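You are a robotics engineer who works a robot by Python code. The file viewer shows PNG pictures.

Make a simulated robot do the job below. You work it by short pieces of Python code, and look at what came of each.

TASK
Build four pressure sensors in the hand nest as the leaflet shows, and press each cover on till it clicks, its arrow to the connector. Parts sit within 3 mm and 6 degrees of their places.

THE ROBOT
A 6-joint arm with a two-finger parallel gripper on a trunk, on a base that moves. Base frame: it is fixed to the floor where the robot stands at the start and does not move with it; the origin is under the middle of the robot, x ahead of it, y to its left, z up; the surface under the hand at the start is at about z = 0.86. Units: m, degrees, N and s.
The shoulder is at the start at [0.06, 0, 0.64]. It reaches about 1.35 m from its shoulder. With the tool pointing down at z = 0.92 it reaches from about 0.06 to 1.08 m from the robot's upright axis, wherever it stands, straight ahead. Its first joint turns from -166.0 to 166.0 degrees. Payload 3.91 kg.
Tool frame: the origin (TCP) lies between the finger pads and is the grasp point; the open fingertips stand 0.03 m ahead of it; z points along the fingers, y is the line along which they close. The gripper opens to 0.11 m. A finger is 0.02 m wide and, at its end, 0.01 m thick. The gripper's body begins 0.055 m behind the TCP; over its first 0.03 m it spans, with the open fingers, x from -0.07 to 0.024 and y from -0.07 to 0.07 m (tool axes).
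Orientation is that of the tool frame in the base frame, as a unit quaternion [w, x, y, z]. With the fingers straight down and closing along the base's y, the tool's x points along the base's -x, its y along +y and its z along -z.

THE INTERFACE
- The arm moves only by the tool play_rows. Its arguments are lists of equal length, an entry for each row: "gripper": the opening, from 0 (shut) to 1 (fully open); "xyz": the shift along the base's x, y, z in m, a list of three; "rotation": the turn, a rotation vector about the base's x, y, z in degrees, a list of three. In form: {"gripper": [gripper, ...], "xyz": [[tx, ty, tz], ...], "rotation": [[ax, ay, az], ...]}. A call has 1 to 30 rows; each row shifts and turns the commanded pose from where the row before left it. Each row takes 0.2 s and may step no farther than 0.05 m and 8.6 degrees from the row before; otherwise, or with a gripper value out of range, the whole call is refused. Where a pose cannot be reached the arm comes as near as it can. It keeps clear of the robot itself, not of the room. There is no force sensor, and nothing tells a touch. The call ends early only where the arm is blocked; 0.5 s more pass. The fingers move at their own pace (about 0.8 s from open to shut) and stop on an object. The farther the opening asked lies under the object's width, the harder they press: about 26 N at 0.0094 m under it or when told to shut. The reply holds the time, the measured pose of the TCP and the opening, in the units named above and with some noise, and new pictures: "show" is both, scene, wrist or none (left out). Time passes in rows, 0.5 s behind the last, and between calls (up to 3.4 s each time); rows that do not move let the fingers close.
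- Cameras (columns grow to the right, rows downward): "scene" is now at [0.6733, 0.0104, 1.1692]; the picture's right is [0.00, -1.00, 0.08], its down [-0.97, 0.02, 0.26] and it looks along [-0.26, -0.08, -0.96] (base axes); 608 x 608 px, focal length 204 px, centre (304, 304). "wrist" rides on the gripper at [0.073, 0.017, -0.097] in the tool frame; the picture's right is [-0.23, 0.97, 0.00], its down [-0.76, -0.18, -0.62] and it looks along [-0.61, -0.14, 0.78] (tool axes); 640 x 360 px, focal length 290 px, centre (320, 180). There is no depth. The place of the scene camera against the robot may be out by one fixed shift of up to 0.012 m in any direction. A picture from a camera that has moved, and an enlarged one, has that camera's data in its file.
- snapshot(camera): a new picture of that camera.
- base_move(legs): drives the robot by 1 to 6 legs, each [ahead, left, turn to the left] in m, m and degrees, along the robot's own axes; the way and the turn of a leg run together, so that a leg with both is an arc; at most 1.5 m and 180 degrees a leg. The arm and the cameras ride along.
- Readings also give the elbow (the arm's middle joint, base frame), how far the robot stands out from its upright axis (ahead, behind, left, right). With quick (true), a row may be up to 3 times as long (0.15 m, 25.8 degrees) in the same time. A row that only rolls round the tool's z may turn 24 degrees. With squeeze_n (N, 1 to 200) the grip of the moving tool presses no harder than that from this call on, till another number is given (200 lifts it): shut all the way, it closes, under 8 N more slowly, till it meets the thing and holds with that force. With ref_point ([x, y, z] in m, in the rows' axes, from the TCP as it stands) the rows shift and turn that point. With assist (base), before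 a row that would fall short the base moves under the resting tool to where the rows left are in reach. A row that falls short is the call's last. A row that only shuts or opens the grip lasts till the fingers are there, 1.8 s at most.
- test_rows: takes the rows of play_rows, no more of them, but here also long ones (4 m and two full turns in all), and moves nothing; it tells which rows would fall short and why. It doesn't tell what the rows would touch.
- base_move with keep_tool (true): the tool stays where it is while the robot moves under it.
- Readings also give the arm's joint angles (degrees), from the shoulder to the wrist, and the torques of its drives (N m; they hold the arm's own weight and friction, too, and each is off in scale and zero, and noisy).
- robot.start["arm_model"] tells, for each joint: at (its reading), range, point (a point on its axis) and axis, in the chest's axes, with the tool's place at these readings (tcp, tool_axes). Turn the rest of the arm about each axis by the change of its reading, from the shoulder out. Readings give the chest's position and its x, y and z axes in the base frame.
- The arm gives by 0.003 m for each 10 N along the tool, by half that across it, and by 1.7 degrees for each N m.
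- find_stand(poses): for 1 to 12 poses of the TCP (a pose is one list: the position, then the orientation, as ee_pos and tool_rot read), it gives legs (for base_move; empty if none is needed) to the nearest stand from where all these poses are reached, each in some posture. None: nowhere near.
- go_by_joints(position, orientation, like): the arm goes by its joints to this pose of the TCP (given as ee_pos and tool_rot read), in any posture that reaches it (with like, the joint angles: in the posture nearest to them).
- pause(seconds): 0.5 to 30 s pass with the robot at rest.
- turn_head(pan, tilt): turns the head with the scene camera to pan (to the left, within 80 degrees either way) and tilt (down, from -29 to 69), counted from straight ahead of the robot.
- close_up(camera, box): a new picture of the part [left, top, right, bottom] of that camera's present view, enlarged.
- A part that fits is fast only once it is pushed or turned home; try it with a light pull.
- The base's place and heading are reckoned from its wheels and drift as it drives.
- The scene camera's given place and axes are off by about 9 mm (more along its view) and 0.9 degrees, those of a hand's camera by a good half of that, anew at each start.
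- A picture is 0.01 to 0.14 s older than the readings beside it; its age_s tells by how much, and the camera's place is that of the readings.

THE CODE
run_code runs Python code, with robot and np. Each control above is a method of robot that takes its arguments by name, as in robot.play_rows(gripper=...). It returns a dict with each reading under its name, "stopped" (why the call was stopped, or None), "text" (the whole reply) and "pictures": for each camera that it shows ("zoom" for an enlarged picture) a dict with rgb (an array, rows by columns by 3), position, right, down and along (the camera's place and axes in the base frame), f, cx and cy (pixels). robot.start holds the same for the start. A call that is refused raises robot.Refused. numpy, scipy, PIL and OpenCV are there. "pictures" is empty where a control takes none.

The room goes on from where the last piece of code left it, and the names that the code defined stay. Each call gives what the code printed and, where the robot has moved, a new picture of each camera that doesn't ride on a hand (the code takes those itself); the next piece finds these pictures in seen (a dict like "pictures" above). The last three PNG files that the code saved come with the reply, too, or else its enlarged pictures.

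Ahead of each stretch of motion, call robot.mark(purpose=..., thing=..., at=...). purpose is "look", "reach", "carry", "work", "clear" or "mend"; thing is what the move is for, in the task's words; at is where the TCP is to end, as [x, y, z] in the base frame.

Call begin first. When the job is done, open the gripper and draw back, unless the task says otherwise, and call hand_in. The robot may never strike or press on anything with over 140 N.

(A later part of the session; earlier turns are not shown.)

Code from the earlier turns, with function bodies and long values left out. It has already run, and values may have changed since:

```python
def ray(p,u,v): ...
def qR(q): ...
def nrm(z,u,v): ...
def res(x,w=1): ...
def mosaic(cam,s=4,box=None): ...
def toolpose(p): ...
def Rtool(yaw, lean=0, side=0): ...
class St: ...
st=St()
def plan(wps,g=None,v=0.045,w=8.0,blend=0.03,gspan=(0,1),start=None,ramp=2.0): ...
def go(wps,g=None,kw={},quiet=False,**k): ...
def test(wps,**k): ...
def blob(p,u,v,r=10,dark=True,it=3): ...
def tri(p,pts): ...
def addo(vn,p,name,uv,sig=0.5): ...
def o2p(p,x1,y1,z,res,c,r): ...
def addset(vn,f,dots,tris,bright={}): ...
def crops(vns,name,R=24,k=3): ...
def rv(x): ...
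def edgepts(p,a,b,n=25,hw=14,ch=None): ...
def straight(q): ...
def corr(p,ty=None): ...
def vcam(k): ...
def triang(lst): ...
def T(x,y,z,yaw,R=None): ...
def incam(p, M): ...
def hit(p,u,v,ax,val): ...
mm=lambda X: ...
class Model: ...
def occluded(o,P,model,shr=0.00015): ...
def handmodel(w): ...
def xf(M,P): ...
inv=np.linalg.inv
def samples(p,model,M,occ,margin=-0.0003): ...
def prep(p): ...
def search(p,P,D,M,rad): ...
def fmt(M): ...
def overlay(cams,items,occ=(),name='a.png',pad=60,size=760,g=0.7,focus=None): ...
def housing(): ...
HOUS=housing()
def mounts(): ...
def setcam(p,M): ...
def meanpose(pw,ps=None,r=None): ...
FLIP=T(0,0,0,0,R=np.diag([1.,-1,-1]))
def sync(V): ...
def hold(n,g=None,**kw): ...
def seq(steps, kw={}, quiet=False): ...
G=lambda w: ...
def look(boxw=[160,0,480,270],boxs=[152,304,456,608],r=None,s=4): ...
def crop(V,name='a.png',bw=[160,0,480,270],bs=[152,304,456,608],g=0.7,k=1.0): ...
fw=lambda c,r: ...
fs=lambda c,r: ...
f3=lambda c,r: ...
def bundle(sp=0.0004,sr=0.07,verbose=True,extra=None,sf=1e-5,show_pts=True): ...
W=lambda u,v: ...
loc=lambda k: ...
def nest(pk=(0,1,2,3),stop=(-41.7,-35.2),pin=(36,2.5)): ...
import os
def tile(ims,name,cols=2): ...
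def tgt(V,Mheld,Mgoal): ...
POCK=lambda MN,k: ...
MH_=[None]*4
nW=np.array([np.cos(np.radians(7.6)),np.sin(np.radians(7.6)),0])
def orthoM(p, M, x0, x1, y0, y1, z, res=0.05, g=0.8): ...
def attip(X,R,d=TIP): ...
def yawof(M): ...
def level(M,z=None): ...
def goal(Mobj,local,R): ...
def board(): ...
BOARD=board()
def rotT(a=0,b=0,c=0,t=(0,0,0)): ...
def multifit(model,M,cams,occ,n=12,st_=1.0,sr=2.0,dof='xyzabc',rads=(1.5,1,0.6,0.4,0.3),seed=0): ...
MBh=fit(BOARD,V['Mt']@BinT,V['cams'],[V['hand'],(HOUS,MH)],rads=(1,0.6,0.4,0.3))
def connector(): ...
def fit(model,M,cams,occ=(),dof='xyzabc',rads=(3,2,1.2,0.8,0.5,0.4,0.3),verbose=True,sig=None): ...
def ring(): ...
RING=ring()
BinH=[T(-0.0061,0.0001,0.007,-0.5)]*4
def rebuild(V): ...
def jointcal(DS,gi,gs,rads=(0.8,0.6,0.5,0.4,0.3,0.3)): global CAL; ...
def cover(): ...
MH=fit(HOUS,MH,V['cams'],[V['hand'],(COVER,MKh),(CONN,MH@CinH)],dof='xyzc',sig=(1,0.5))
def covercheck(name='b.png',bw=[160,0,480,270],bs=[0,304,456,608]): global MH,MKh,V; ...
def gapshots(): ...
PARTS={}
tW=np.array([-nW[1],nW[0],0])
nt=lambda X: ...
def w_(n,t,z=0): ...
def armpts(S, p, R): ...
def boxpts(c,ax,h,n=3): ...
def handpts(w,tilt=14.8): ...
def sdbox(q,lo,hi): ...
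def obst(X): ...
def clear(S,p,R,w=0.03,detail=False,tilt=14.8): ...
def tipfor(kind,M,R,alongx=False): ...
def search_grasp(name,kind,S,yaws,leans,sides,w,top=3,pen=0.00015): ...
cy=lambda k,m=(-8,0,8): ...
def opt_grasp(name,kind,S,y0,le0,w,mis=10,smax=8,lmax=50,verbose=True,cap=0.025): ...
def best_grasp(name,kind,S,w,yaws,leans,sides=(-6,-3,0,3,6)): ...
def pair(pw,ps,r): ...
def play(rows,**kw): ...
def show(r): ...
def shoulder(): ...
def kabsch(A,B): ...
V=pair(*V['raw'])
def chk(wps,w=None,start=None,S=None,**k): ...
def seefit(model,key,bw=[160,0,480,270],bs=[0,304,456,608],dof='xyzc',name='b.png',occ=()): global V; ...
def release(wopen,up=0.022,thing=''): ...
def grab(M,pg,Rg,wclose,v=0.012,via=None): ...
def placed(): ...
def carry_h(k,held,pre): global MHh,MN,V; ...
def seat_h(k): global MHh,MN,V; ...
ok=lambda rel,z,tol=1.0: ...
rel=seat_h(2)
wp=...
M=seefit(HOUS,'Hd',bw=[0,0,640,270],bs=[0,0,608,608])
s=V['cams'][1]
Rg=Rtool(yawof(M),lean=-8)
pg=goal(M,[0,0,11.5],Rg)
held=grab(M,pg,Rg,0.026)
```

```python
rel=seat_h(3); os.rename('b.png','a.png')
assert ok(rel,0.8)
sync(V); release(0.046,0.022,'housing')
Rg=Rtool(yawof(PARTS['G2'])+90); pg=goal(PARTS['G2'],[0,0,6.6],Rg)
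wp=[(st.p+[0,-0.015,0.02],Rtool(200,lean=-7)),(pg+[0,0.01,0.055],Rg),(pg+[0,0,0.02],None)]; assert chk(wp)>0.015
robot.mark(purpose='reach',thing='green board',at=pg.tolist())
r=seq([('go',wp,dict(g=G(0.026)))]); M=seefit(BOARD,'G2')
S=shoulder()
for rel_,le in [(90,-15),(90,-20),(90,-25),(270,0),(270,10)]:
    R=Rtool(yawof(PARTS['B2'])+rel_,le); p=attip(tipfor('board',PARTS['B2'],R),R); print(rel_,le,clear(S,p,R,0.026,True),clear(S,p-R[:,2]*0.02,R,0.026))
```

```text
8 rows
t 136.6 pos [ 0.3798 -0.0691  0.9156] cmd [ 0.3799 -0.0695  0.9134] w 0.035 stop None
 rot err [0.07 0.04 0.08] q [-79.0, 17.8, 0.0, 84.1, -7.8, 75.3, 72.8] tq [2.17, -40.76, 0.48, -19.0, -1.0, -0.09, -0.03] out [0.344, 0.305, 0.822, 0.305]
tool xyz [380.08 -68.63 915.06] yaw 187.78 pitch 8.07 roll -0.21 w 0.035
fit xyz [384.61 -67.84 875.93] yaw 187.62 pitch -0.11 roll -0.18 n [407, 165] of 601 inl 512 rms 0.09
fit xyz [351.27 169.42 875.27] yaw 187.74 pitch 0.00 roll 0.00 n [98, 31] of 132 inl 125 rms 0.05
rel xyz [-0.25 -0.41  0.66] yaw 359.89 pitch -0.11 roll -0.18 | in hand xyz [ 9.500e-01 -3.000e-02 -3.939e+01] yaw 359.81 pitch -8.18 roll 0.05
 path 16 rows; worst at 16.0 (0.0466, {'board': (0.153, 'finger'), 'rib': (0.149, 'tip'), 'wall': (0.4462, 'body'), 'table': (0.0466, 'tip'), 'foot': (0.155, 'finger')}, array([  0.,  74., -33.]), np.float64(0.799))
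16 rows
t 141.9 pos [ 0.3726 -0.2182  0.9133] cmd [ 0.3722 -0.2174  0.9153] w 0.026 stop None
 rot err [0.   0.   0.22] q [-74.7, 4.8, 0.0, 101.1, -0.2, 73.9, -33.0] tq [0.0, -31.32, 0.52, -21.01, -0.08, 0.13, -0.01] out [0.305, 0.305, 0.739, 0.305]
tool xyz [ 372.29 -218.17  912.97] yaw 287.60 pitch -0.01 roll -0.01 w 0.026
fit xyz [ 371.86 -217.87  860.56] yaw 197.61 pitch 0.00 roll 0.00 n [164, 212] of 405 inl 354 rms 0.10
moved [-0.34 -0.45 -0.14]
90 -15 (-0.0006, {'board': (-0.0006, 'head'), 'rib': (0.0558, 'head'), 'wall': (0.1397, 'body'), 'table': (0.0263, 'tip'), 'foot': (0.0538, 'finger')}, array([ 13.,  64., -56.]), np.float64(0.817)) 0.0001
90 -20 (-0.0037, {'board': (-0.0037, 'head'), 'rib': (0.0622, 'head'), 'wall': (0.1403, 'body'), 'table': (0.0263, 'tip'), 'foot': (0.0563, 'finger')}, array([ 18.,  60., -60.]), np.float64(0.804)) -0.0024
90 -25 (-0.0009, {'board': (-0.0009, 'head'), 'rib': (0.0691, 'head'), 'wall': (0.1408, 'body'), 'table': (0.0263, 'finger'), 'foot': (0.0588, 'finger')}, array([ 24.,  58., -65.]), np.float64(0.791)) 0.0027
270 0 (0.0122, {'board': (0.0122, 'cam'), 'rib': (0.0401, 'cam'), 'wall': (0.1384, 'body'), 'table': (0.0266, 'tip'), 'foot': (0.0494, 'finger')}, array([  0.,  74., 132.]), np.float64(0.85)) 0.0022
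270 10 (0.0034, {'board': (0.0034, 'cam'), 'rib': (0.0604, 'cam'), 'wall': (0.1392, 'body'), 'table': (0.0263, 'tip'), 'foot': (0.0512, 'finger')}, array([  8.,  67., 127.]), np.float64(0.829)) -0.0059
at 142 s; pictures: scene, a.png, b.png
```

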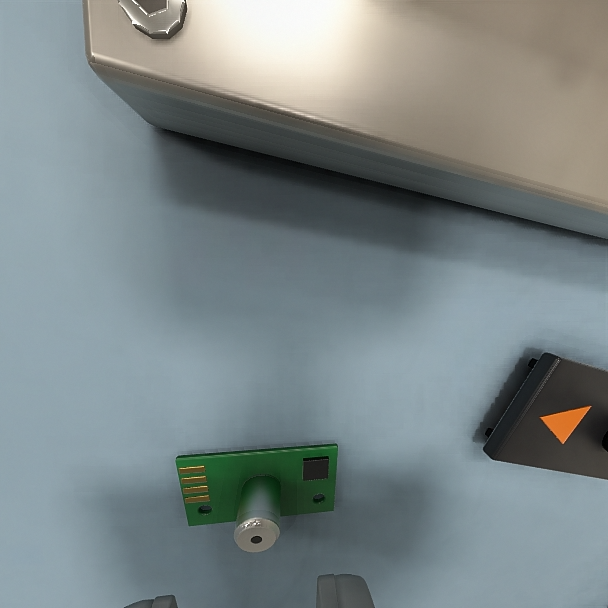

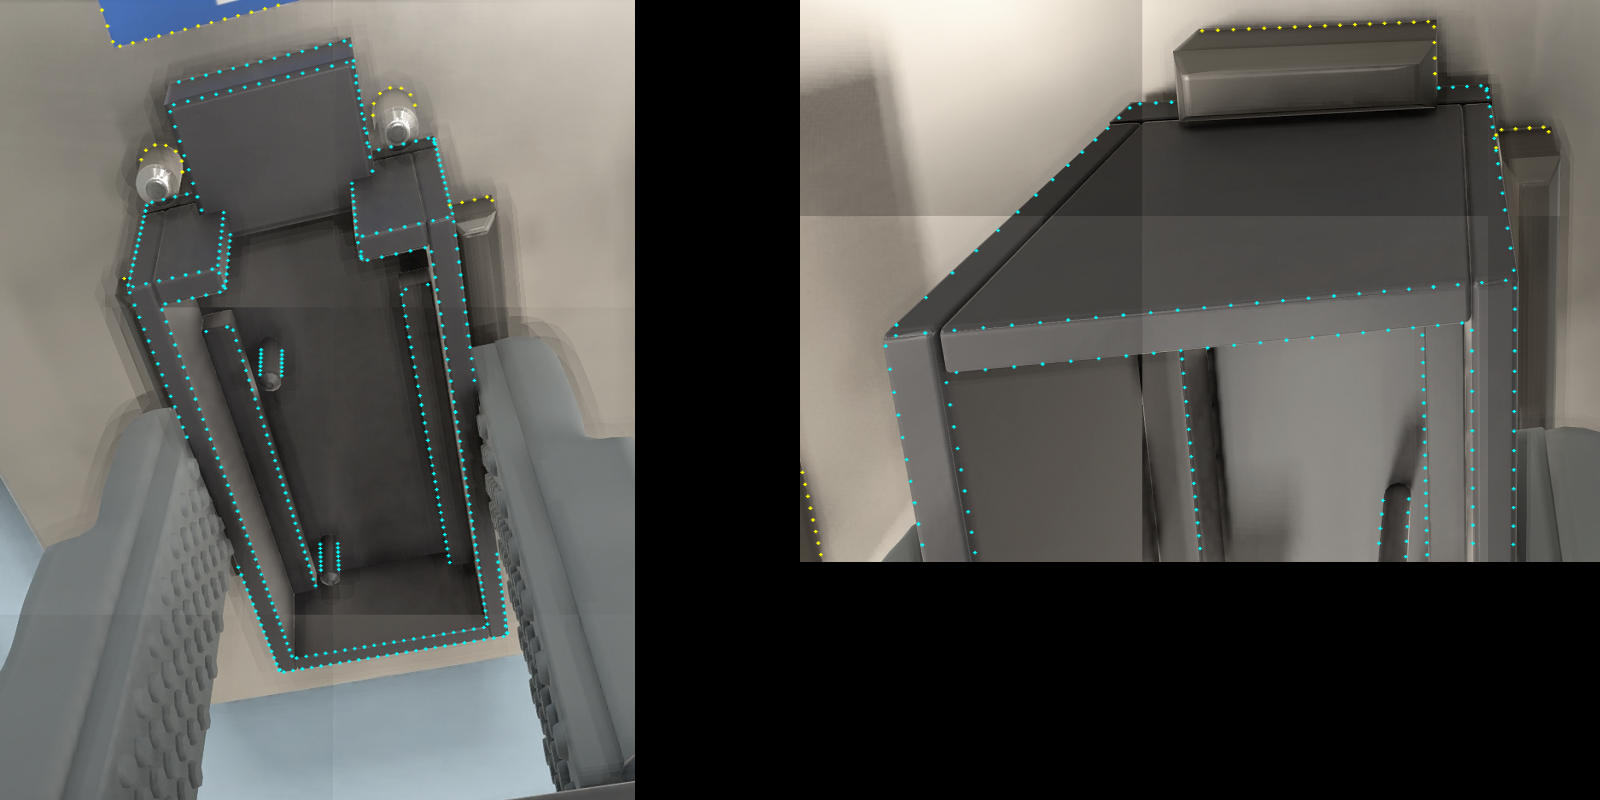

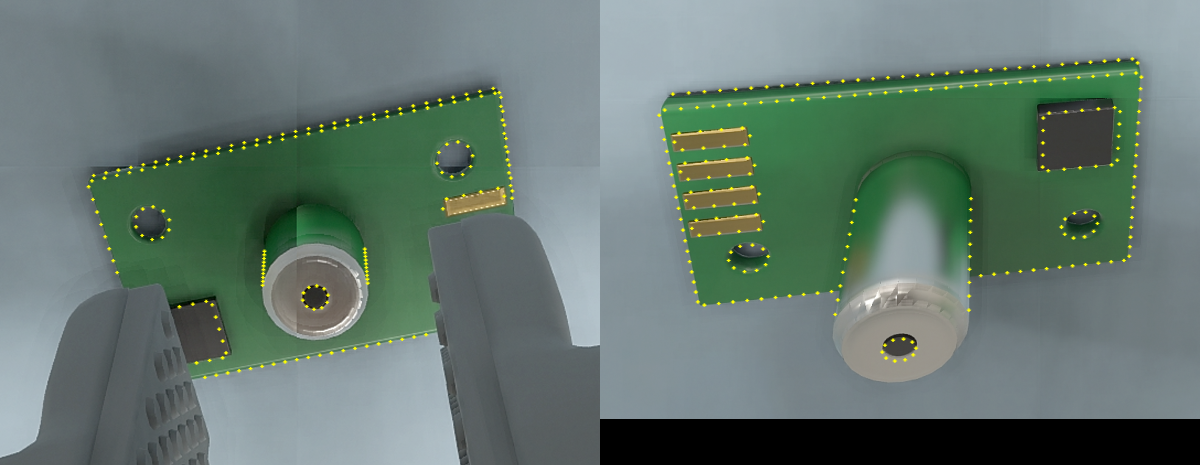

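```python
def carry_b(k,held,pre,thing,blend=0.03):
    global V,MH,MBh
    Mp=MH_[k]@T(-0.0057,0,0.007,0)@inv(held); pp,Rp=Mp[:3,3],Mp[:3,:3]
    wp=pre+[(pp+[0,0,0.048],Rp),(pp+[0,0,0.0185],None)]; assert chk(wp,blend=blend)>0.004
    robot.mark(purpose='carry',thing=thing,at=pp.tolist()); seq([('go',wp,dict(blend=blend))])
    V=look([160,0,480,270],[0,304,456,608])
    MBh=fit(BOARD,V['Mt']@held,V['cams'][:1],[V['hand']],rads=(1.5,1,0.6,0.4,0.3),sig=(1,1.5))
    MBh=fit(BOARD,MBh,V['cams'],[V['hand']],rads=(0.5,0.4,0.3),sig=(1,1.5))
    MH=fit(HOUS,MH_[k],V['cams'],[V['hand'],(BOARD,MBh)],dof='xyzc')
    print('rel',fmt(inv(MH)@MBh),'| in hand',fmt(inv(V['Mt']@FLIP)@MBh))
    overlay(V['cams'],[(BOARD,MBh),(HOUS,MH)],[V['hand']],name='b.png',size=800,pad=60)
def seat_b(k):
    global V,MH,MBh
    held=inv(V['Mt'])@MBh; sync(V); p,R=tgt(V,MBh,MH@T(-0.0058,0,0.007,0)); fwd=MH[:3,0]
    seq([('go',[(p+[0,0,0.0152]+fwd*0.0005,R)],dict(v=0.004,w=2,ramp=1)),('grip',None,1),('go',[(p+[0,0,-0.0008],R)],dict(v=0.004,ramp=1))])
    V=look([160,0,480,270],None)
    MH=fit(HOUS,MH,V['cams'],[V['hand'],(BOARD,V['Mt']@held)],dof='xyzc')
    MBh=fit(BOARD,V['Mt']@held,V['cams'],[V['hand'],(HOUS,MH)],rads=(1,0.6,0.4,0.3),sig=(0.7,1))
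    rel=inv(MH)@MBh; print('rel',fmt(rel),'| in hand',fmt(inv(V['Mt']@FLIP)@MBh))
    overlay(V['cams'],[(BOARD,MBh),(HOUS,MH)],[V['hand']],name='a.png',size=1000,pad=60)
    BinH[k]=level(rel,0.007); return T(0.006,0,0,0)@rel
BinH=list(BinH)
Rg=Rtool(yawof(M)+90); pg=goal(M,[0,0,6.6],Rg); held=grab(M,pg,Rg,0.005)
carry_b(2,held,[(pg+[0,0,0.07],None)],'green board')
```

```text
5 rows
t 143.8 pos [ 0.3705 -0.2191  0.8958] cmd [ 0.3719 -0.2179  0.8952] w 0.011 stop None
 rot err [ 0.    0.   -0.13] q [-74.8, 5.2, 0.0, 102.6, -0.2, 72.2, -32.9] tq [-0.48, -30.81, 0.61, -20.88, -0.09, 0.07, -0.07] out [0.305, 0.305, 0.739, 0.305]
 path 10 rows; worst at 0.0 (0.0265, {'board': (0.155, 'body'), 'rib': (0.1568, 'tip'), 'wall': (0.4466, 'body'), 'table': (0.0265, 'tip'), 'foot': (0.1568, 'body')}, array([  0.,  72., -33.]), np.float64(0.786))
10 rows
t 146.3 pos [0.3787 0.0111 0.9368] cmd [0.3785 0.0104 0.9359] w 0.011 stop None
 rot err [ 0.17 -0.15 -0.03] q [-78.3, 26.5, 0.0, 68.6, -0.1, 84.3, -19.4] tq [-0.21, -51.6, -0.04, -20.87, -0.1, -0.1, -0.1] out [0.305, 0.305, 0.965, 0.305]
tool xyz [378.73  10.31 936.49] yaw 277.51 pitch 0.30 roll 0.09 w 0.011
fit xyz [378.56  11.24 902.04] yaw 187.43 pitch -0.21 roll -0.14 n [124] of 126 inl 105 rms 0.07
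fit xyz [378.52  11.14 902.22] yaw 187.36 pitch -0.34 roll -0.53 n [123, 132] of 273 inl 202 rms 0.09
fit xyz [373.37  10.24 875.61] yaw 187.59 pitch 0.00 roll 0.00 n [290, 252] of 588 inl 481 rms 0.11
rel xyz [-5.22 -0.21 26.61] yaw 359.77 pitch -0.34 roll -0.53 | in hand xyz [ -0.67  -0.15 -34.28] yaw 269.85 pitch -0.43 roll -0.23
at 146 s; pictures: scene, b.png
```

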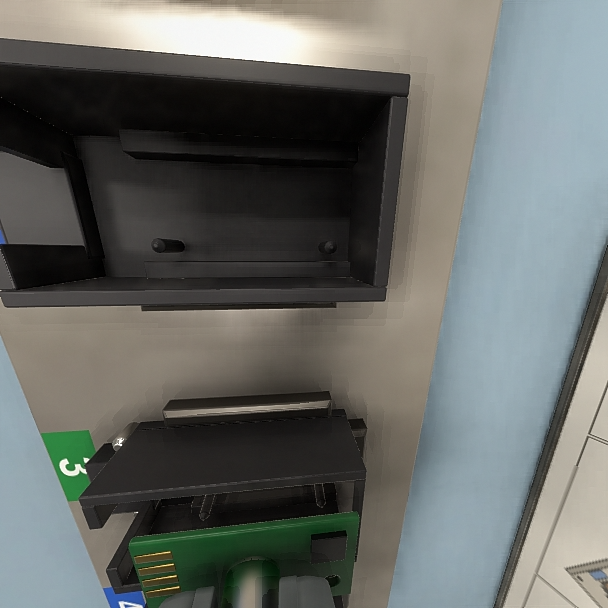

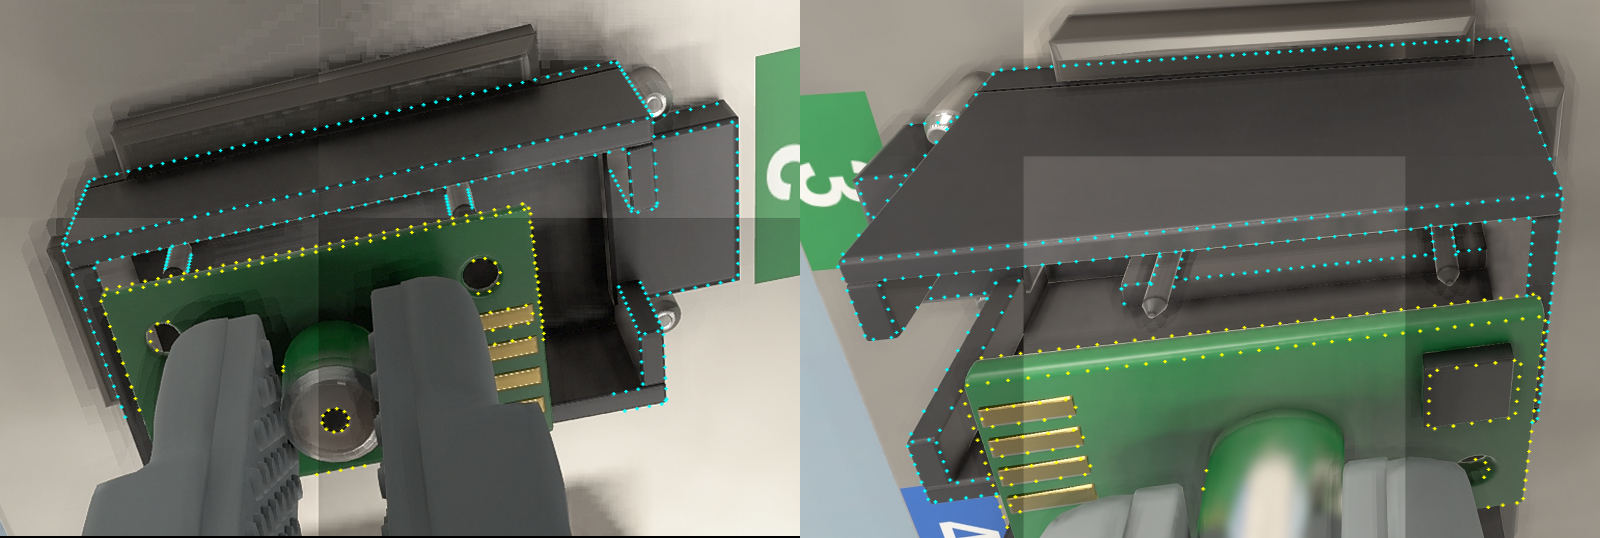

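```python
rel=seat_b(2); assert ok(rel,7.1,0.8)
sync(V); release(0.0175,0.022,'green board')
Rg=Rtool(yawof(PARTS['B1'])+90); pg=goal(PARTS['B1'],[0,0,6.6],Rg)
wp=[(st.p+[0,-0.015,0.02],None),(np.array([0.43,-0.27,0.965]),None),(pg+[-0.005,0.005,0.055],Rg),(pg+[0,0,0.02],None)]; assert chk(wp)>0.015
robot.mark(purpose='reach',thing='blue board',at=pg.tolist())
r=seq([('go',wp,dict(g=G(0.026)))]); M=seefit(BOARD,'B1')
```

```text
10 rows
t 148.6 pos [0.3798 0.0109 0.9171] cmd [0.3791 0.0105 0.9161] w 0.011 stop None
 rot err [ 0.14 -0.28 -0.21] q [-78.5, 26.7, 0.0, 70.3, -0.7, 82.7, -19.1] tq [-0.29, -49.22, -0.31, -19.12, 0.0, 0.14, -0.09] out [0.305, 0.305, 0.966, 0.305]
tool xyz [378.93  11.24 917.95] yaw 277.53 pitch -0.11 roll 0.59 w 0.011
fit xyz [373.63  11.1  876.55] yaw 187.31 pitch 0.00 roll 0.00 n [273] of 279 inl 236 rms 0.11
fit xyz [379.04  12.   883.39] yaw 187.53 pitch 0.03 roll -0.09 n [44] of 44 inl 41 rms 0.07
rel xyz [-5.48 -0.2   6.84] yaw 0.22 pitch 0.03 roll -0.09 | in hand xyz [ -0.8   -0.14 -34.56] yaw 270.01 pitch -0.55 roll -0.20
 path 13 rows; worst at 13.0 (0.0466, {'board': (0.0684, 'head'), 'rib': (0.1013, 'head'), 'wall': (0.334, 'body'), 'table': (0.0466, 'tip'), 'foot': (0.0809, 'head')}, array([  0.,  73., -40.]), np.float64(0.728))
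13 rows
t 153.3 pos [ 0.5083 -0.3783  0.9131] cmd [ 0.5087 -0.3772  0.9153] w 0.026 stop None
 rot err [-0.49  0.14  0.26] q [-56.3, -3.4, 0.0, 110.2, -0.3, 73.5, -39.6] tq [-1.01, -21.88, 0.54, -20.51, -0.06, 0.02, 0.06] out [0.431, 0.305, 0.578, 0.305]
tool xyz [ 508.17 -377.66  913.18] yaw 275.81 pitch -0.41 roll -0.18 w 0.026
fit xyz [ 508.97 -377.09  860.84] yaw 185.49 pitch 0.00 roll 0.00 n [162, 210] of 402 inl 326 rms 0.08
moved [0.32 0.11 0.14]
at 153 s; pictures: scene, a.png, b.png
```

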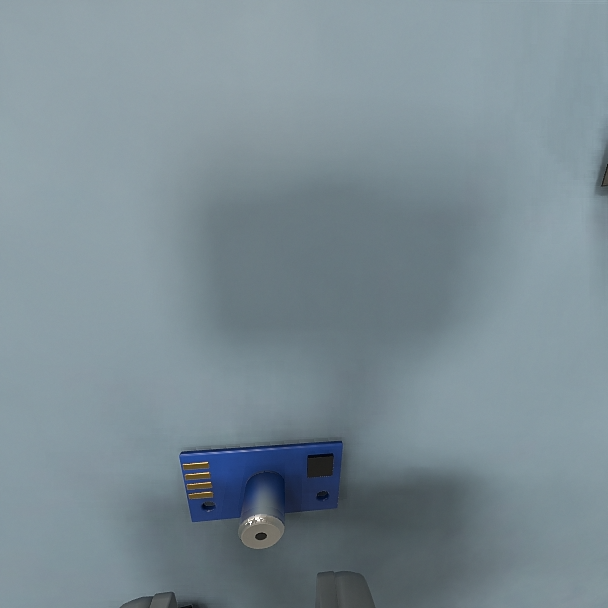

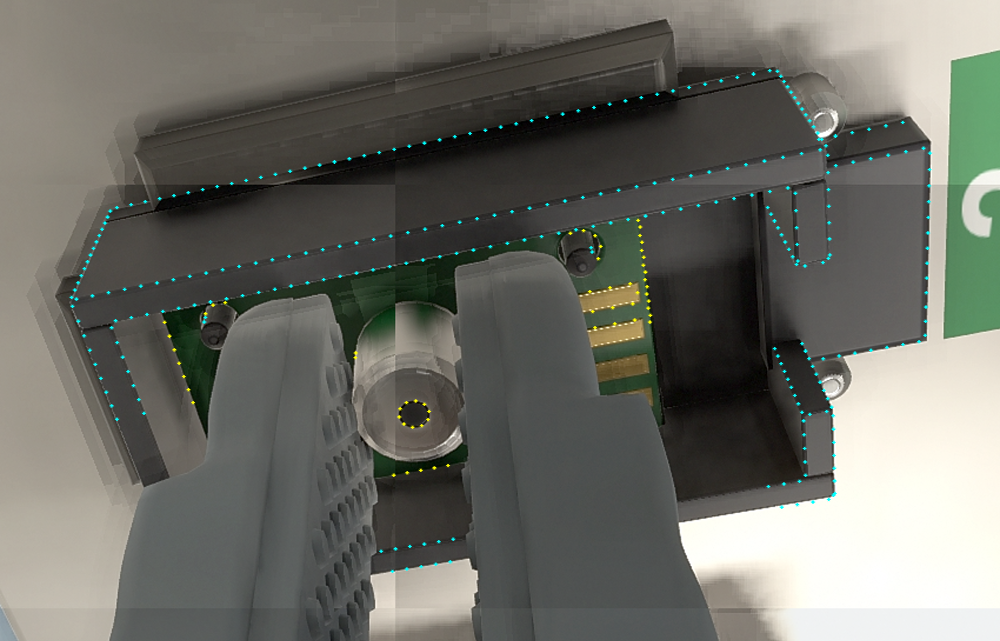

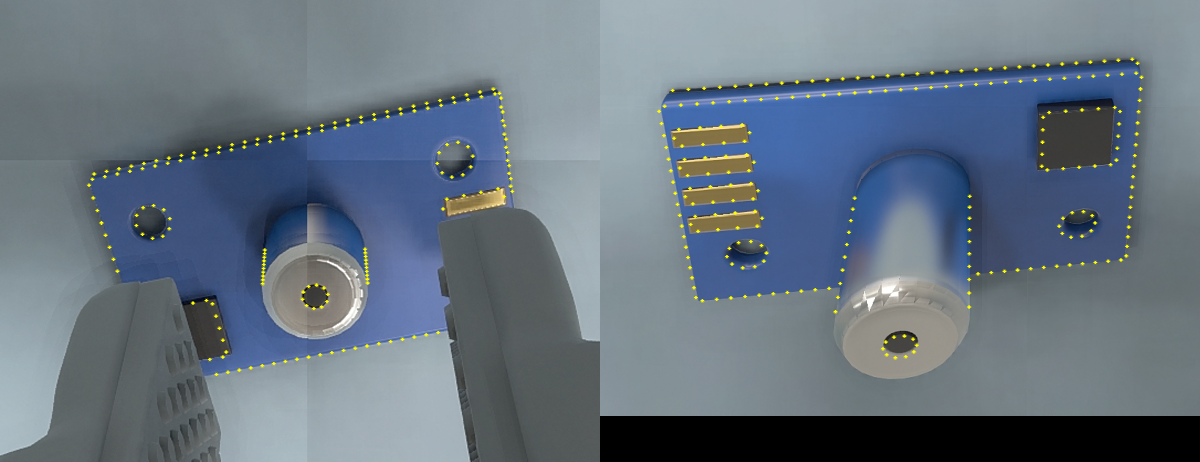

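```python
Rg=Rtool(yawof(M)+90); pg=goal(M,[0,0,6.6],Rg); held=grab(M,pg,Rg,0.005)
carry_b(1,held,[(pg+[-0.003,0,0.07],None),(np.array([0.42,-0.25,0.967]),None)],'blue board')
```

```text
5 rows
t 155.6 pos [ 0.5092 -0.3781  0.8953] cmd [ 0.509  -0.3771  0.8954] w 0.0107 stop None
 rot err [-0.15 -0.33 -0.24] q [-56.2, -3.2, 0.0, 111.8, -0.4, 71.1, -39.2] tq [-0.18, -21.33, 0.68, -20.49, -0.11, 0.15, -0.02] out [0.431, 0.305, 0.577, 0.305]
 path 16 rows; worst at 0.0 (0.0267, {'board': (0.0582, 'head'), 'rib': (0.0943, 'head'), 'wall': (0.3337, 'body'), 'table': (0.0267, 'tip'), 'foot': (0.0642, 'head')}, array([  0.,  71., -40.]), np.float64(0.717))
16 rows
t 159.4 pos [0.3684 0.0894 0.9357] cmd [0.3679 0.0896 0.9362] w 0.0107 stop None
 rot err [ 0.18 -0.31 -0.18] q [-79.9, 35.7, 0.0, 53.6, -0.3, 90.2, -17.6] tq [-1.34, -61.08, 0.24, -21.88, -0.17, 0.08, -0.02] out [0.305, 0.305, 1.044, 0.305]
tool xyz [368.88  89.5  935.2 ] yaw 277.31 pitch 0.23 roll 0.21 w 0.0107
fit xyz [368.82  90.15 900.55] yaw 187.41 pitch 0.00 roll -0.73 n [126] of 129 inl 113 rms 0.07
fit xyz [368.8   90.15 900.5 ] yaw 187.42 pitch -0.00 roll -0.68 n [126, 130] of 281 inl 209 rms 0.07
fit xyz [362.87  89.18 876.26] yaw 187.55 pitch 0.00 roll 0.00 n [259, 139] of 592 inl 323 rms 0.09
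rel xyz [-6.01 -0.18 24.25] yaw 359.87 pitch -0.00 roll -0.68 | in hand xyz [ -0.52  -0.12 -34.7 ] yaw 270.11 pitch -0.22 roll -0.45
at 159 s; pictures: scene, b.png
```

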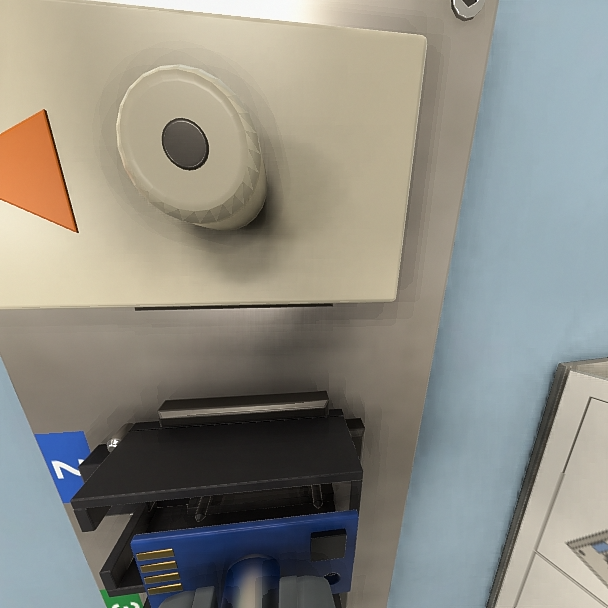

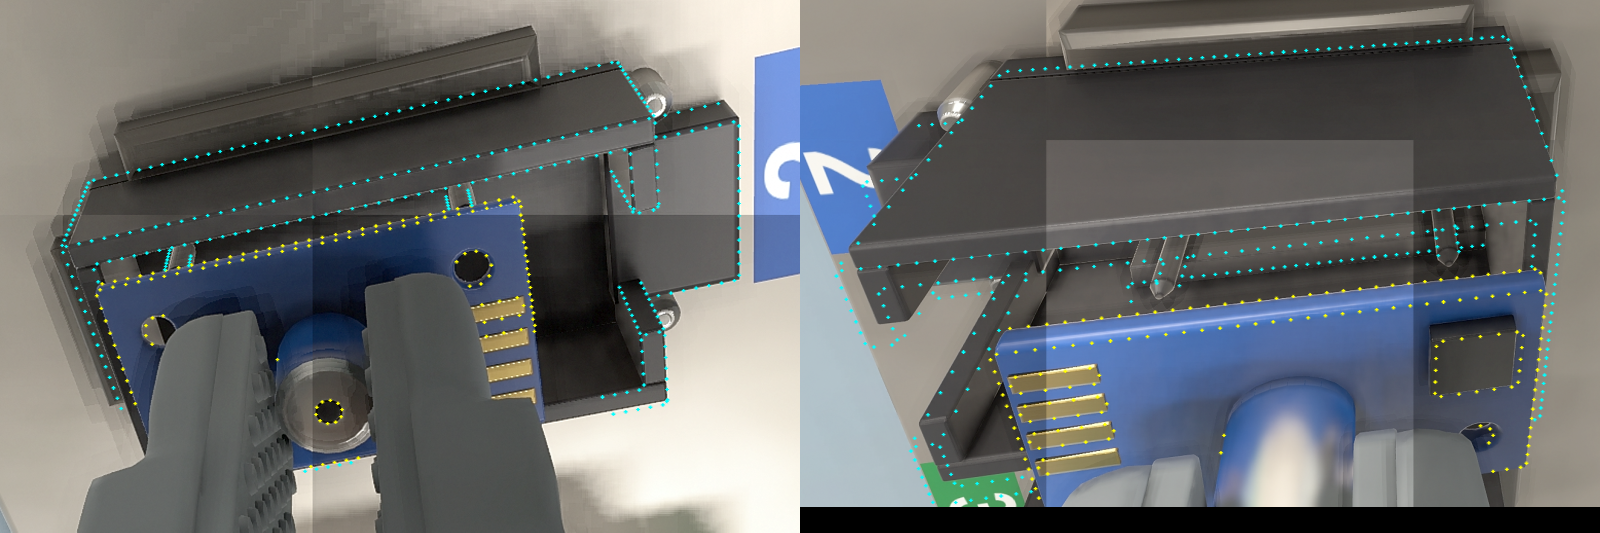

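```python
def rfit(model,M,cams,occ,dof='xyzc',n=8,st_=1.2,sr=0.3,rads=(2,1.2,0.8,0.5,0.4,0.3),sig=(5,1)):
    rg=np.random.default_rng(1); out=[]; mk=np.array([k in dof for k in 'xyzabc'])
    for i in range(n):
        d=rg.normal(size=6)*[st_,st_,st_,sr,sr,sr]*(i>0)*mk
        if 'z' in dof and i in(1,2): d*=0; d[2]=(-1.5,1.5)[i-1]
        F=fit(model,M@rotT(*d[3:],t=d[:3]),cams,occ,dof=dof,rads=rads,verbose=False,sig=sig); out.append((fit.score,F))
    out.sort(key=lambda o:-o[0]); print('rfit',fmt(out[0][1]),[round(float(o[0]),2) for o in out]); rfit.score=out[0][0]; return out[0][1]
MH=rfit(HOUS,MH_[1],V['cams'],[V['hand'],(BOARD,MBh)])
print('rel',fmt(inv(MH)@MBh))
overlay(V['cams'],[(BOARD,MBh),(HOUS,MH)],[V['hand']],name='b.png',size=800,pad=60)
```

```text
rfit xyz [362.54  89.67 874.78] yaw 187.48 pitch 0.00 roll 0.00 [0.8, 0.8, 0.59, 0.55, 0.55, 0.54, 0.54, 0.52]
rel xyz [-6.28  0.33 25.72] yaw 359.94 pitch -0.00 roll -0.68
at 159 s; pictures: b.png
```

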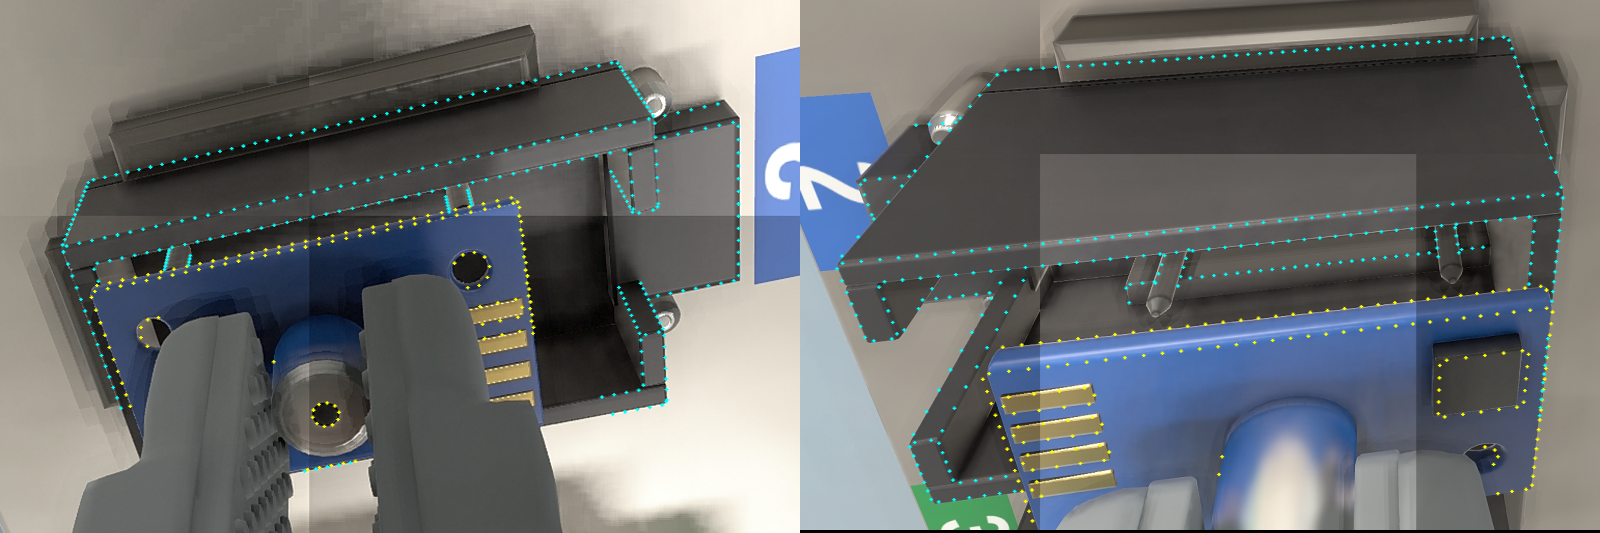

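```python
rel=seat_b(1); print(ok(rel,7.1,0.8))
S=shoulder()
for dy in(0,-6,-12):
  for le,sd in [(0,0),(0,3),(0,-3),(-5,0),(5,0)]:
    R=Rtool(yawof(PARTS['B2'])+270+dy,le,sd); p=attip(tipfor('board',PARTS['B2'],R),R); d=clear(S,p,R,0.026,True); print(dy,le,sd,d[1]['board'],d[1]['rib'],d[2],clear(S,p+[0,0,0.014],R,0.026))
```

```text
9 rows
t 161.3 pos [0.3682 0.0893 0.9172] cmd [0.3683 0.0902 0.9157] w 0.0107 stop None
 rot err [-0.05 -0.08 -0.09] q [-80.0, 35.8, 0.0, 55.3, -0.4, 88.9, -17.5] tq [-0.22, -57.68, -0.34, -19.41, -0.07, 0.22, 0.03] out [0.305, 0.305, 1.045, 0.305]
tool xyz [367.65  89.77 917.23] yaw 277.33 pitch -0.40 roll 0.23 w 0.0107
fit xyz [362.28  89.45 875.42] yaw 187.52 pitch 0.00 roll 0.00 n [278] of 278 inl 237 rms 0.10
fit xyz [367.65  90.15 882.22] yaw 187.36 pitch -0.10 roll 0.03 n [47] of 47 inl 45 rms 0.07
rel xyz [-5.42  0.01  6.8 ] yaw 359.84 pitch -0.10 roll 0.03 | in hand xyz [ -0.62  -0.09 -35.01] yaw 270.03 pitch -0.32 roll -0.37
True
0 0 0 (0.0122, 'cam') (0.0401, 'cam') [  0.  74. 132.] 0.0052
0 0 3 (0.0152, 'wrist') (0.0411, 'cam') [  2.  76. 131.] 0.0115
0 0 -3 (0.0061, 'cam') (0.0391, 'cam') [ -2.  71. 133.] -0.0009
0 -5 0 (0.0006, 'wrist') (0.0328, 'cam') [ -4.  78. 134.] 0.0039
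0 5 0 (0.0078, 'cam') (0.048, 'cam') [  4.  70. 130.] 0.0009
-6 0 0 (0.0163, 'wrist') (0.0422, 'cam') [  0.  74. 138.] 0.0121
-6 0 3 (0.0164, 'wrist') (0.0439, 'cam') [  2.  76. 137.] 0.018
-6 0 -3 (0.013, 'cam') (0.0406, 'cam') [ -2.  72. 139.] 0.0061
-6 -5 0 (0.0003, 'wrist') (0.0351, 'cam') [ -3.  78. 140.] 0.0034
-6 5 0 (0.014, 'cam') (0.05, 'cam') [  4.  70. 136.] 0.007
-12 0 0 (0.0163, 'wrist') (0.0452, 'cam') [  0.  74. 144.] 0.0165
-12 0 3 (0.0177, 'wrist') (0.0476, 'cam') [  2.  76. 143.] 0.0187
-12 0 -3 (0.0135, 'link') (0.0428, 'cam') [ -3.  72. 146.] 0.0122
-12 -5 0 (0.0002, 'wrist') (0.0383, 'cam') [ -3.  78. 145.] 0.0031
-12 5 0 (0.0199, 'cam') (0.0527, 'cam') [  3.  69. 142.] 0.0129
at 161 s; pictures: scene, a.png
```

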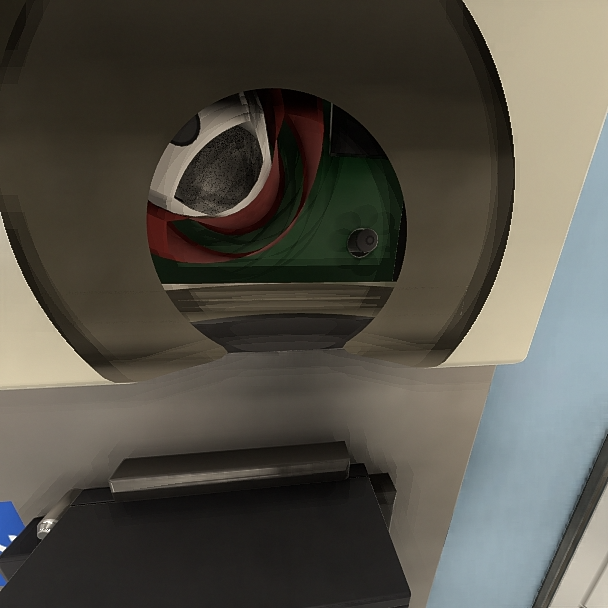

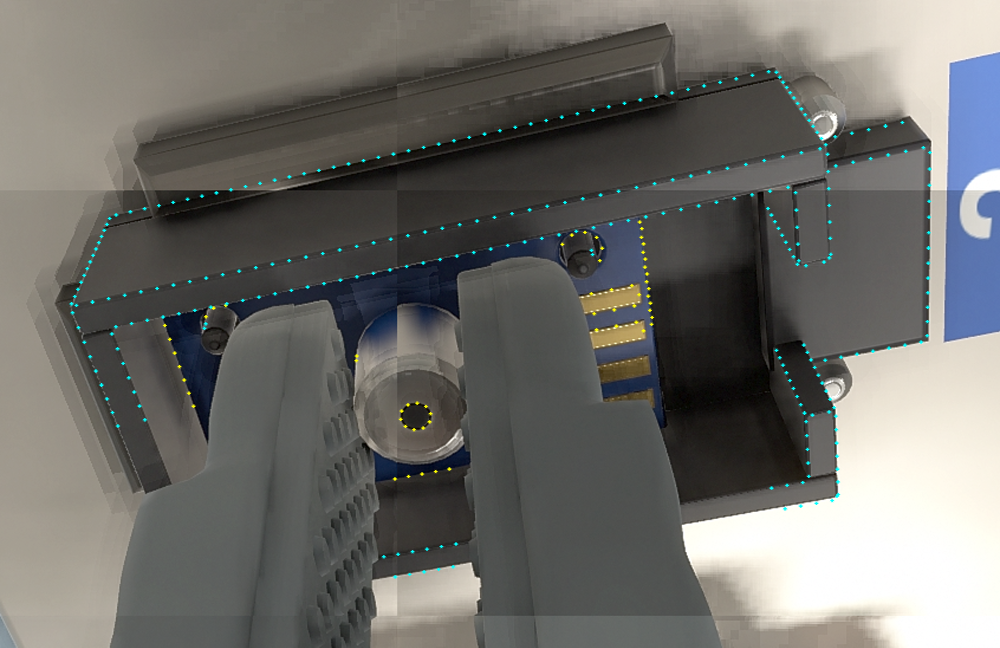

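```python
sync(V); release(0.0175,0.024,'blue board')
Rg=Rtool(yawof(PARTS['B2'])+264,1,2); pg=attip(tipfor('board',PARTS['B2'],Rg),Rg)
wp=[(st.p+[0,-0.015,0.018],Rtool(270)),(np.array([0.40,-0.26,0.975]),Rtool(180)),(np.array([0.56,-0.42,0.965]),Rtool(115)),(pg+[-0.005,-0.085,0.028],Rg),(pg+[0,0,0.014],None)]
assert chk(wp,blend=0.04,w=0.026)>0.012
robot.mark(purpose='reach',thing='blue board',at=pg.tolist())
r=seq([('go',wp,dict(g=G(0.026),blend=0.04))]); M=seefit(BOARD,'B2',bs=[0,152,608,608]); VI=V
```

```text
path 28 rows; worst at 26.5 (0.0097, {'board': (0.0097, 'cam'), 'rib': (0.0717, 'cam'), 'wall': (0.1327, 'cam'), 'table': (0.0441, 'tip'), 'foot': (0.08, 'finger')}, array([  2.,  76., 135.]), np.float64(0.844))
Traceback (most recent call last):
  File "code81", line 5, in <module>
    assert chk(wp,blend=0.04,w=0.026)>0.012
           ^^^^^^^^^^^^^^^^^^^^^^^^^^^^^^^^
AssertionError
at 163 s; pictures: scene
```

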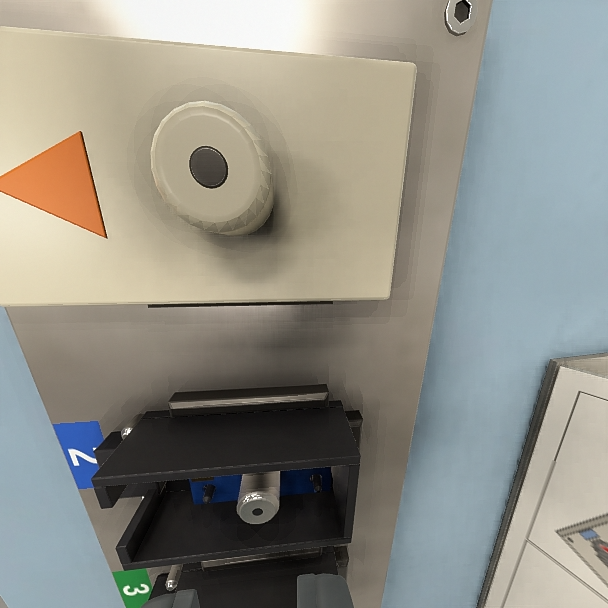

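```python
wp=[(st.p+[0,-0.015,0.018],Rtool(270)),(np.array([0.40,-0.26,0.975]),Rtool(180)),(np.array([0.58,-0.42,0.96]),Rtool(115)),(pg+[0.025,-0.085,0.022],Rg),(pg+[0,0,0.013],None)]
assert chk(wp,blend=0.03,w=0.026)>0.012
robot.mark(purpose='reach',thing='blue board',at=pg.tolist())
r=seq([('go',wp,dict(g=G(0.026),blend=0.03))]); M=seefit(BOARD,'B2',bs=[0,152,608,608]); VI=V
```

```text
path 28 rows; worst at 28.0 (0.0155, {'board': (0.0155, 'cam'), 'rib': (0.0457, 'cam'), 'wall': (0.1275, 'cam'), 'table': (0.0386, 'tip'), 'foot': (0.0563, 'finger')}, array([  2.,  76., 137.]), np.float64(0.857))
28 rows
t 169.0 pos [ 0.6992 -0.3188  0.9058] cmd [ 0.6986 -0.3195  0.9083] w 0.026 stop None
 rot err [-0.06  0.29 -0.16] q [-45.5, 12.5, 0.0, 92.0, 2.3, 76.1, 137.2] tq [-0.64, -38.53, 0.58, -20.95, -0.05, 0.11, 0.02] out [0.632, 0.305, 0.613, 0.305]
tool xyz [ 699.31 -318.52  906.66] yaw 87.53 pitch -0.81 roll 2.20 w 0.026
fit xyz [ 698.73 -318.06  859.97] yaw 184.15 pitch 0.00 roll 0.00 n [172, 232] of 431 inl 364 rms 0.10
moved [ 1.07  0.96 -0.73]
at 169 s; pictures: scene, b.png
```

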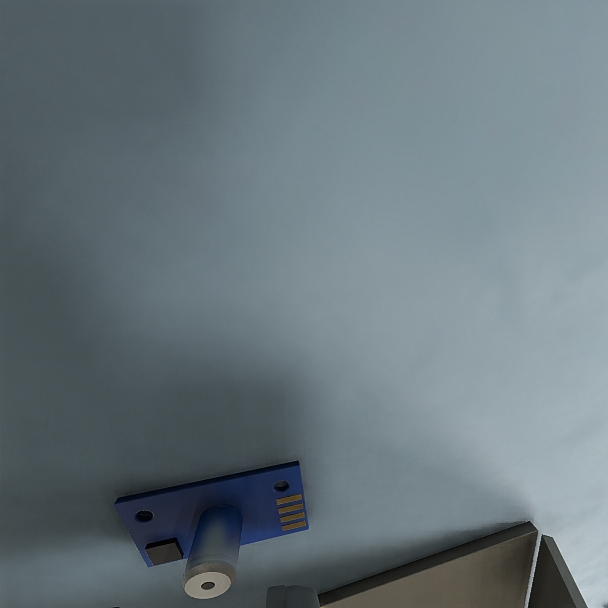

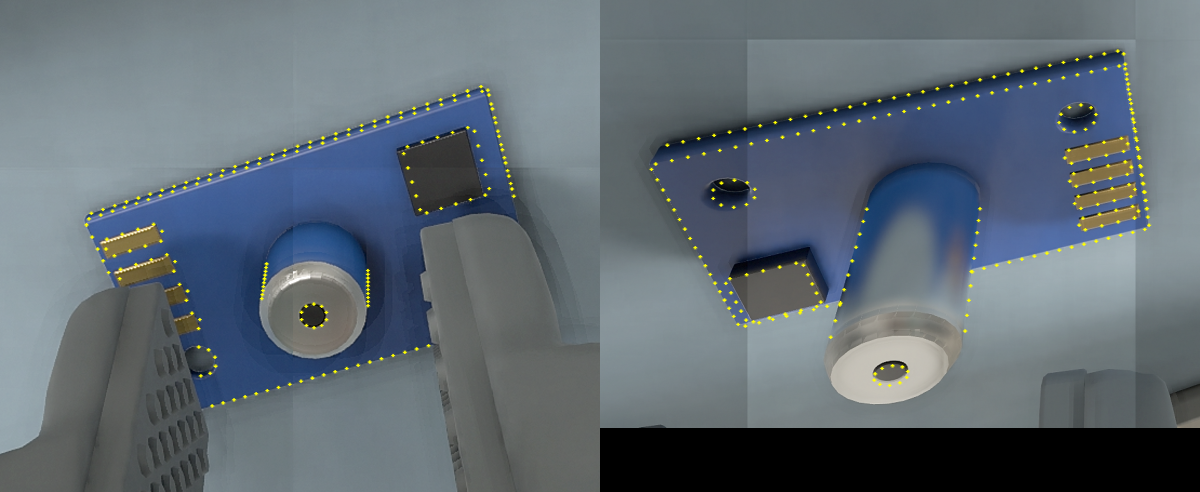

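```python
def carry_b(k,held,pre,thing,blend=0.03):
    global V,MH,MBh
    Mp=MH_[k]@T(-0.0057,0,0.007,0)@inv(held); pp,Rp=Mp[:3,3],Mp[:3,:3]
    wp=pre+[(pp+[0,0,0.048],Rp),(pp+[0,0,0.0185],None)]; assert chk(wp,blend=blend)>0.004
    robot.mark(purpose='carry',thing=thing,at=pp.tolist()); seq([('go',wp,dict(blend=blend))])
    V=look([160,0,480,270],[0,304,456,608])
    MBh=fit(BOARD,V['Mt']@held,V['cams'][:1],[V['hand']],rads=(1.5,1,0.6,0.4,0.3),sig=(1,1.5))
    MBh=fit(BOARD,MBh,V['cams'],[V['hand']],rads=(0.5,0.4,0.3),sig=(1,1.5))
    MH=rfit(HOUS,MH_[k],V['cams'],[V['hand'],(BOARD,MBh)])
    print('rel',fmt(inv(MH)@MBh),'| in hand',fmt(inv(V['Mt']@FLIP)@MBh))
    overlay(V['cams'],[(BOARD,MBh),(HOUS,MH)],[V['hand']],name='b.png',size=800,pad=60)
Rg=Rtool(yawof(M)+264,1,2); pg=attip(tipfor('board',M,Rg),Rg)
pre=[(pg+[0,0,0.011],None),(pg+[0.025,-0.085,0.022],None),(np.array([0.58,-0.43,0.96]),None),(np.array([0.43,-0.32,0.967]),None)]
assert chk(pre,start=(pg,Rg),w=0.012,blend=0.02)>0.012
held=grab(M,pg,Rg,0.005)
carry_b(3,held,pre,'blue board',blend=0.02)
```

```text
path 12 rows; worst at 1.5 (0.019, {'board': (0.019, 'cam'), 'rib': (0.0628, 'cam'), 'wall': (0.124, 'cam'), 'table': (0.0364, 'tip'), 'foot': (0.0698, 'finger')}, array([  2.,  76., 135.]), np.float64(0.851))
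5 rows
t 171.4 pos [ 0.7003 -0.3186  0.895 ] cmd [ 0.6997 -0.3186  0.8945] w 0.0106 stop None
 rot err [ 0.19  0.04 -0.1 ] q [-45.4, 12.5, 0.0, 93.2, 2.3, 74.5, 136.5] tq [-0.74, -37.91, 0.42, -21.4, -0.22, 0.22, -0.05] out [0.631, 0.305, 0.612, 0.305]
 path 19 rows; worst at 1.5 (0.0189, {'board': (0.0189, 'cam'), 'rib': (0.0621, 'cam'), 'wall': (0.1241, 'cam'), 'table': (0.0364, 'tip'), 'foot': (0.0697, 'finger')}, array([  2.,  76., 135.]), np.float64(0.851))
19 rows
t 175.7 pos [ 0.3907 -0.0703  0.9377] cmd [ 0.3907 -0.0685  0.9359] w 0.0106 stop None
 rot err [ 0.41 -0.31  0.15] q [-75.8, 18.5, 0.0, 80.7, 2.0, 79.8, 163.6] tq [-0.02, -45.84, 0.6, -20.87, -0.11, 0.15, -0.02] out [0.311, 0.305, 0.863, 0.305]
tool xyz [390.86 -68.8  936.55] yaw 91.67 pitch -1.31 roll 1.60 w 0.0106
fit xyz [390.23 -67.77 902.32] yaw 187.80 pitch 0.09 roll 0.16 n [136] of 140 inl 133 rms 0.06
fit xyz [390.27 -67.72 902.36] yaw 187.81 pitch 0.09 roll -0.27 n [137, 158] of 307 inl 276 rms 0.06
rfit xyz [385.28 -68.25 875.55] yaw 187.58 pitch 0.00 roll 0.00 [0.7, 0.7, 0.7, 0.69, 0.63, 0.63, 0.62, 0.47]
rel xyz [-5.02  0.13 26.81] yaw 0.23 pitch 0.09 roll -0.27 | in hand xyz [  0.32  -0.4  -34.21] yaw 96.15 pitch 1.54 roll 1.20
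at 176 s; pictures: scene, b.png
```

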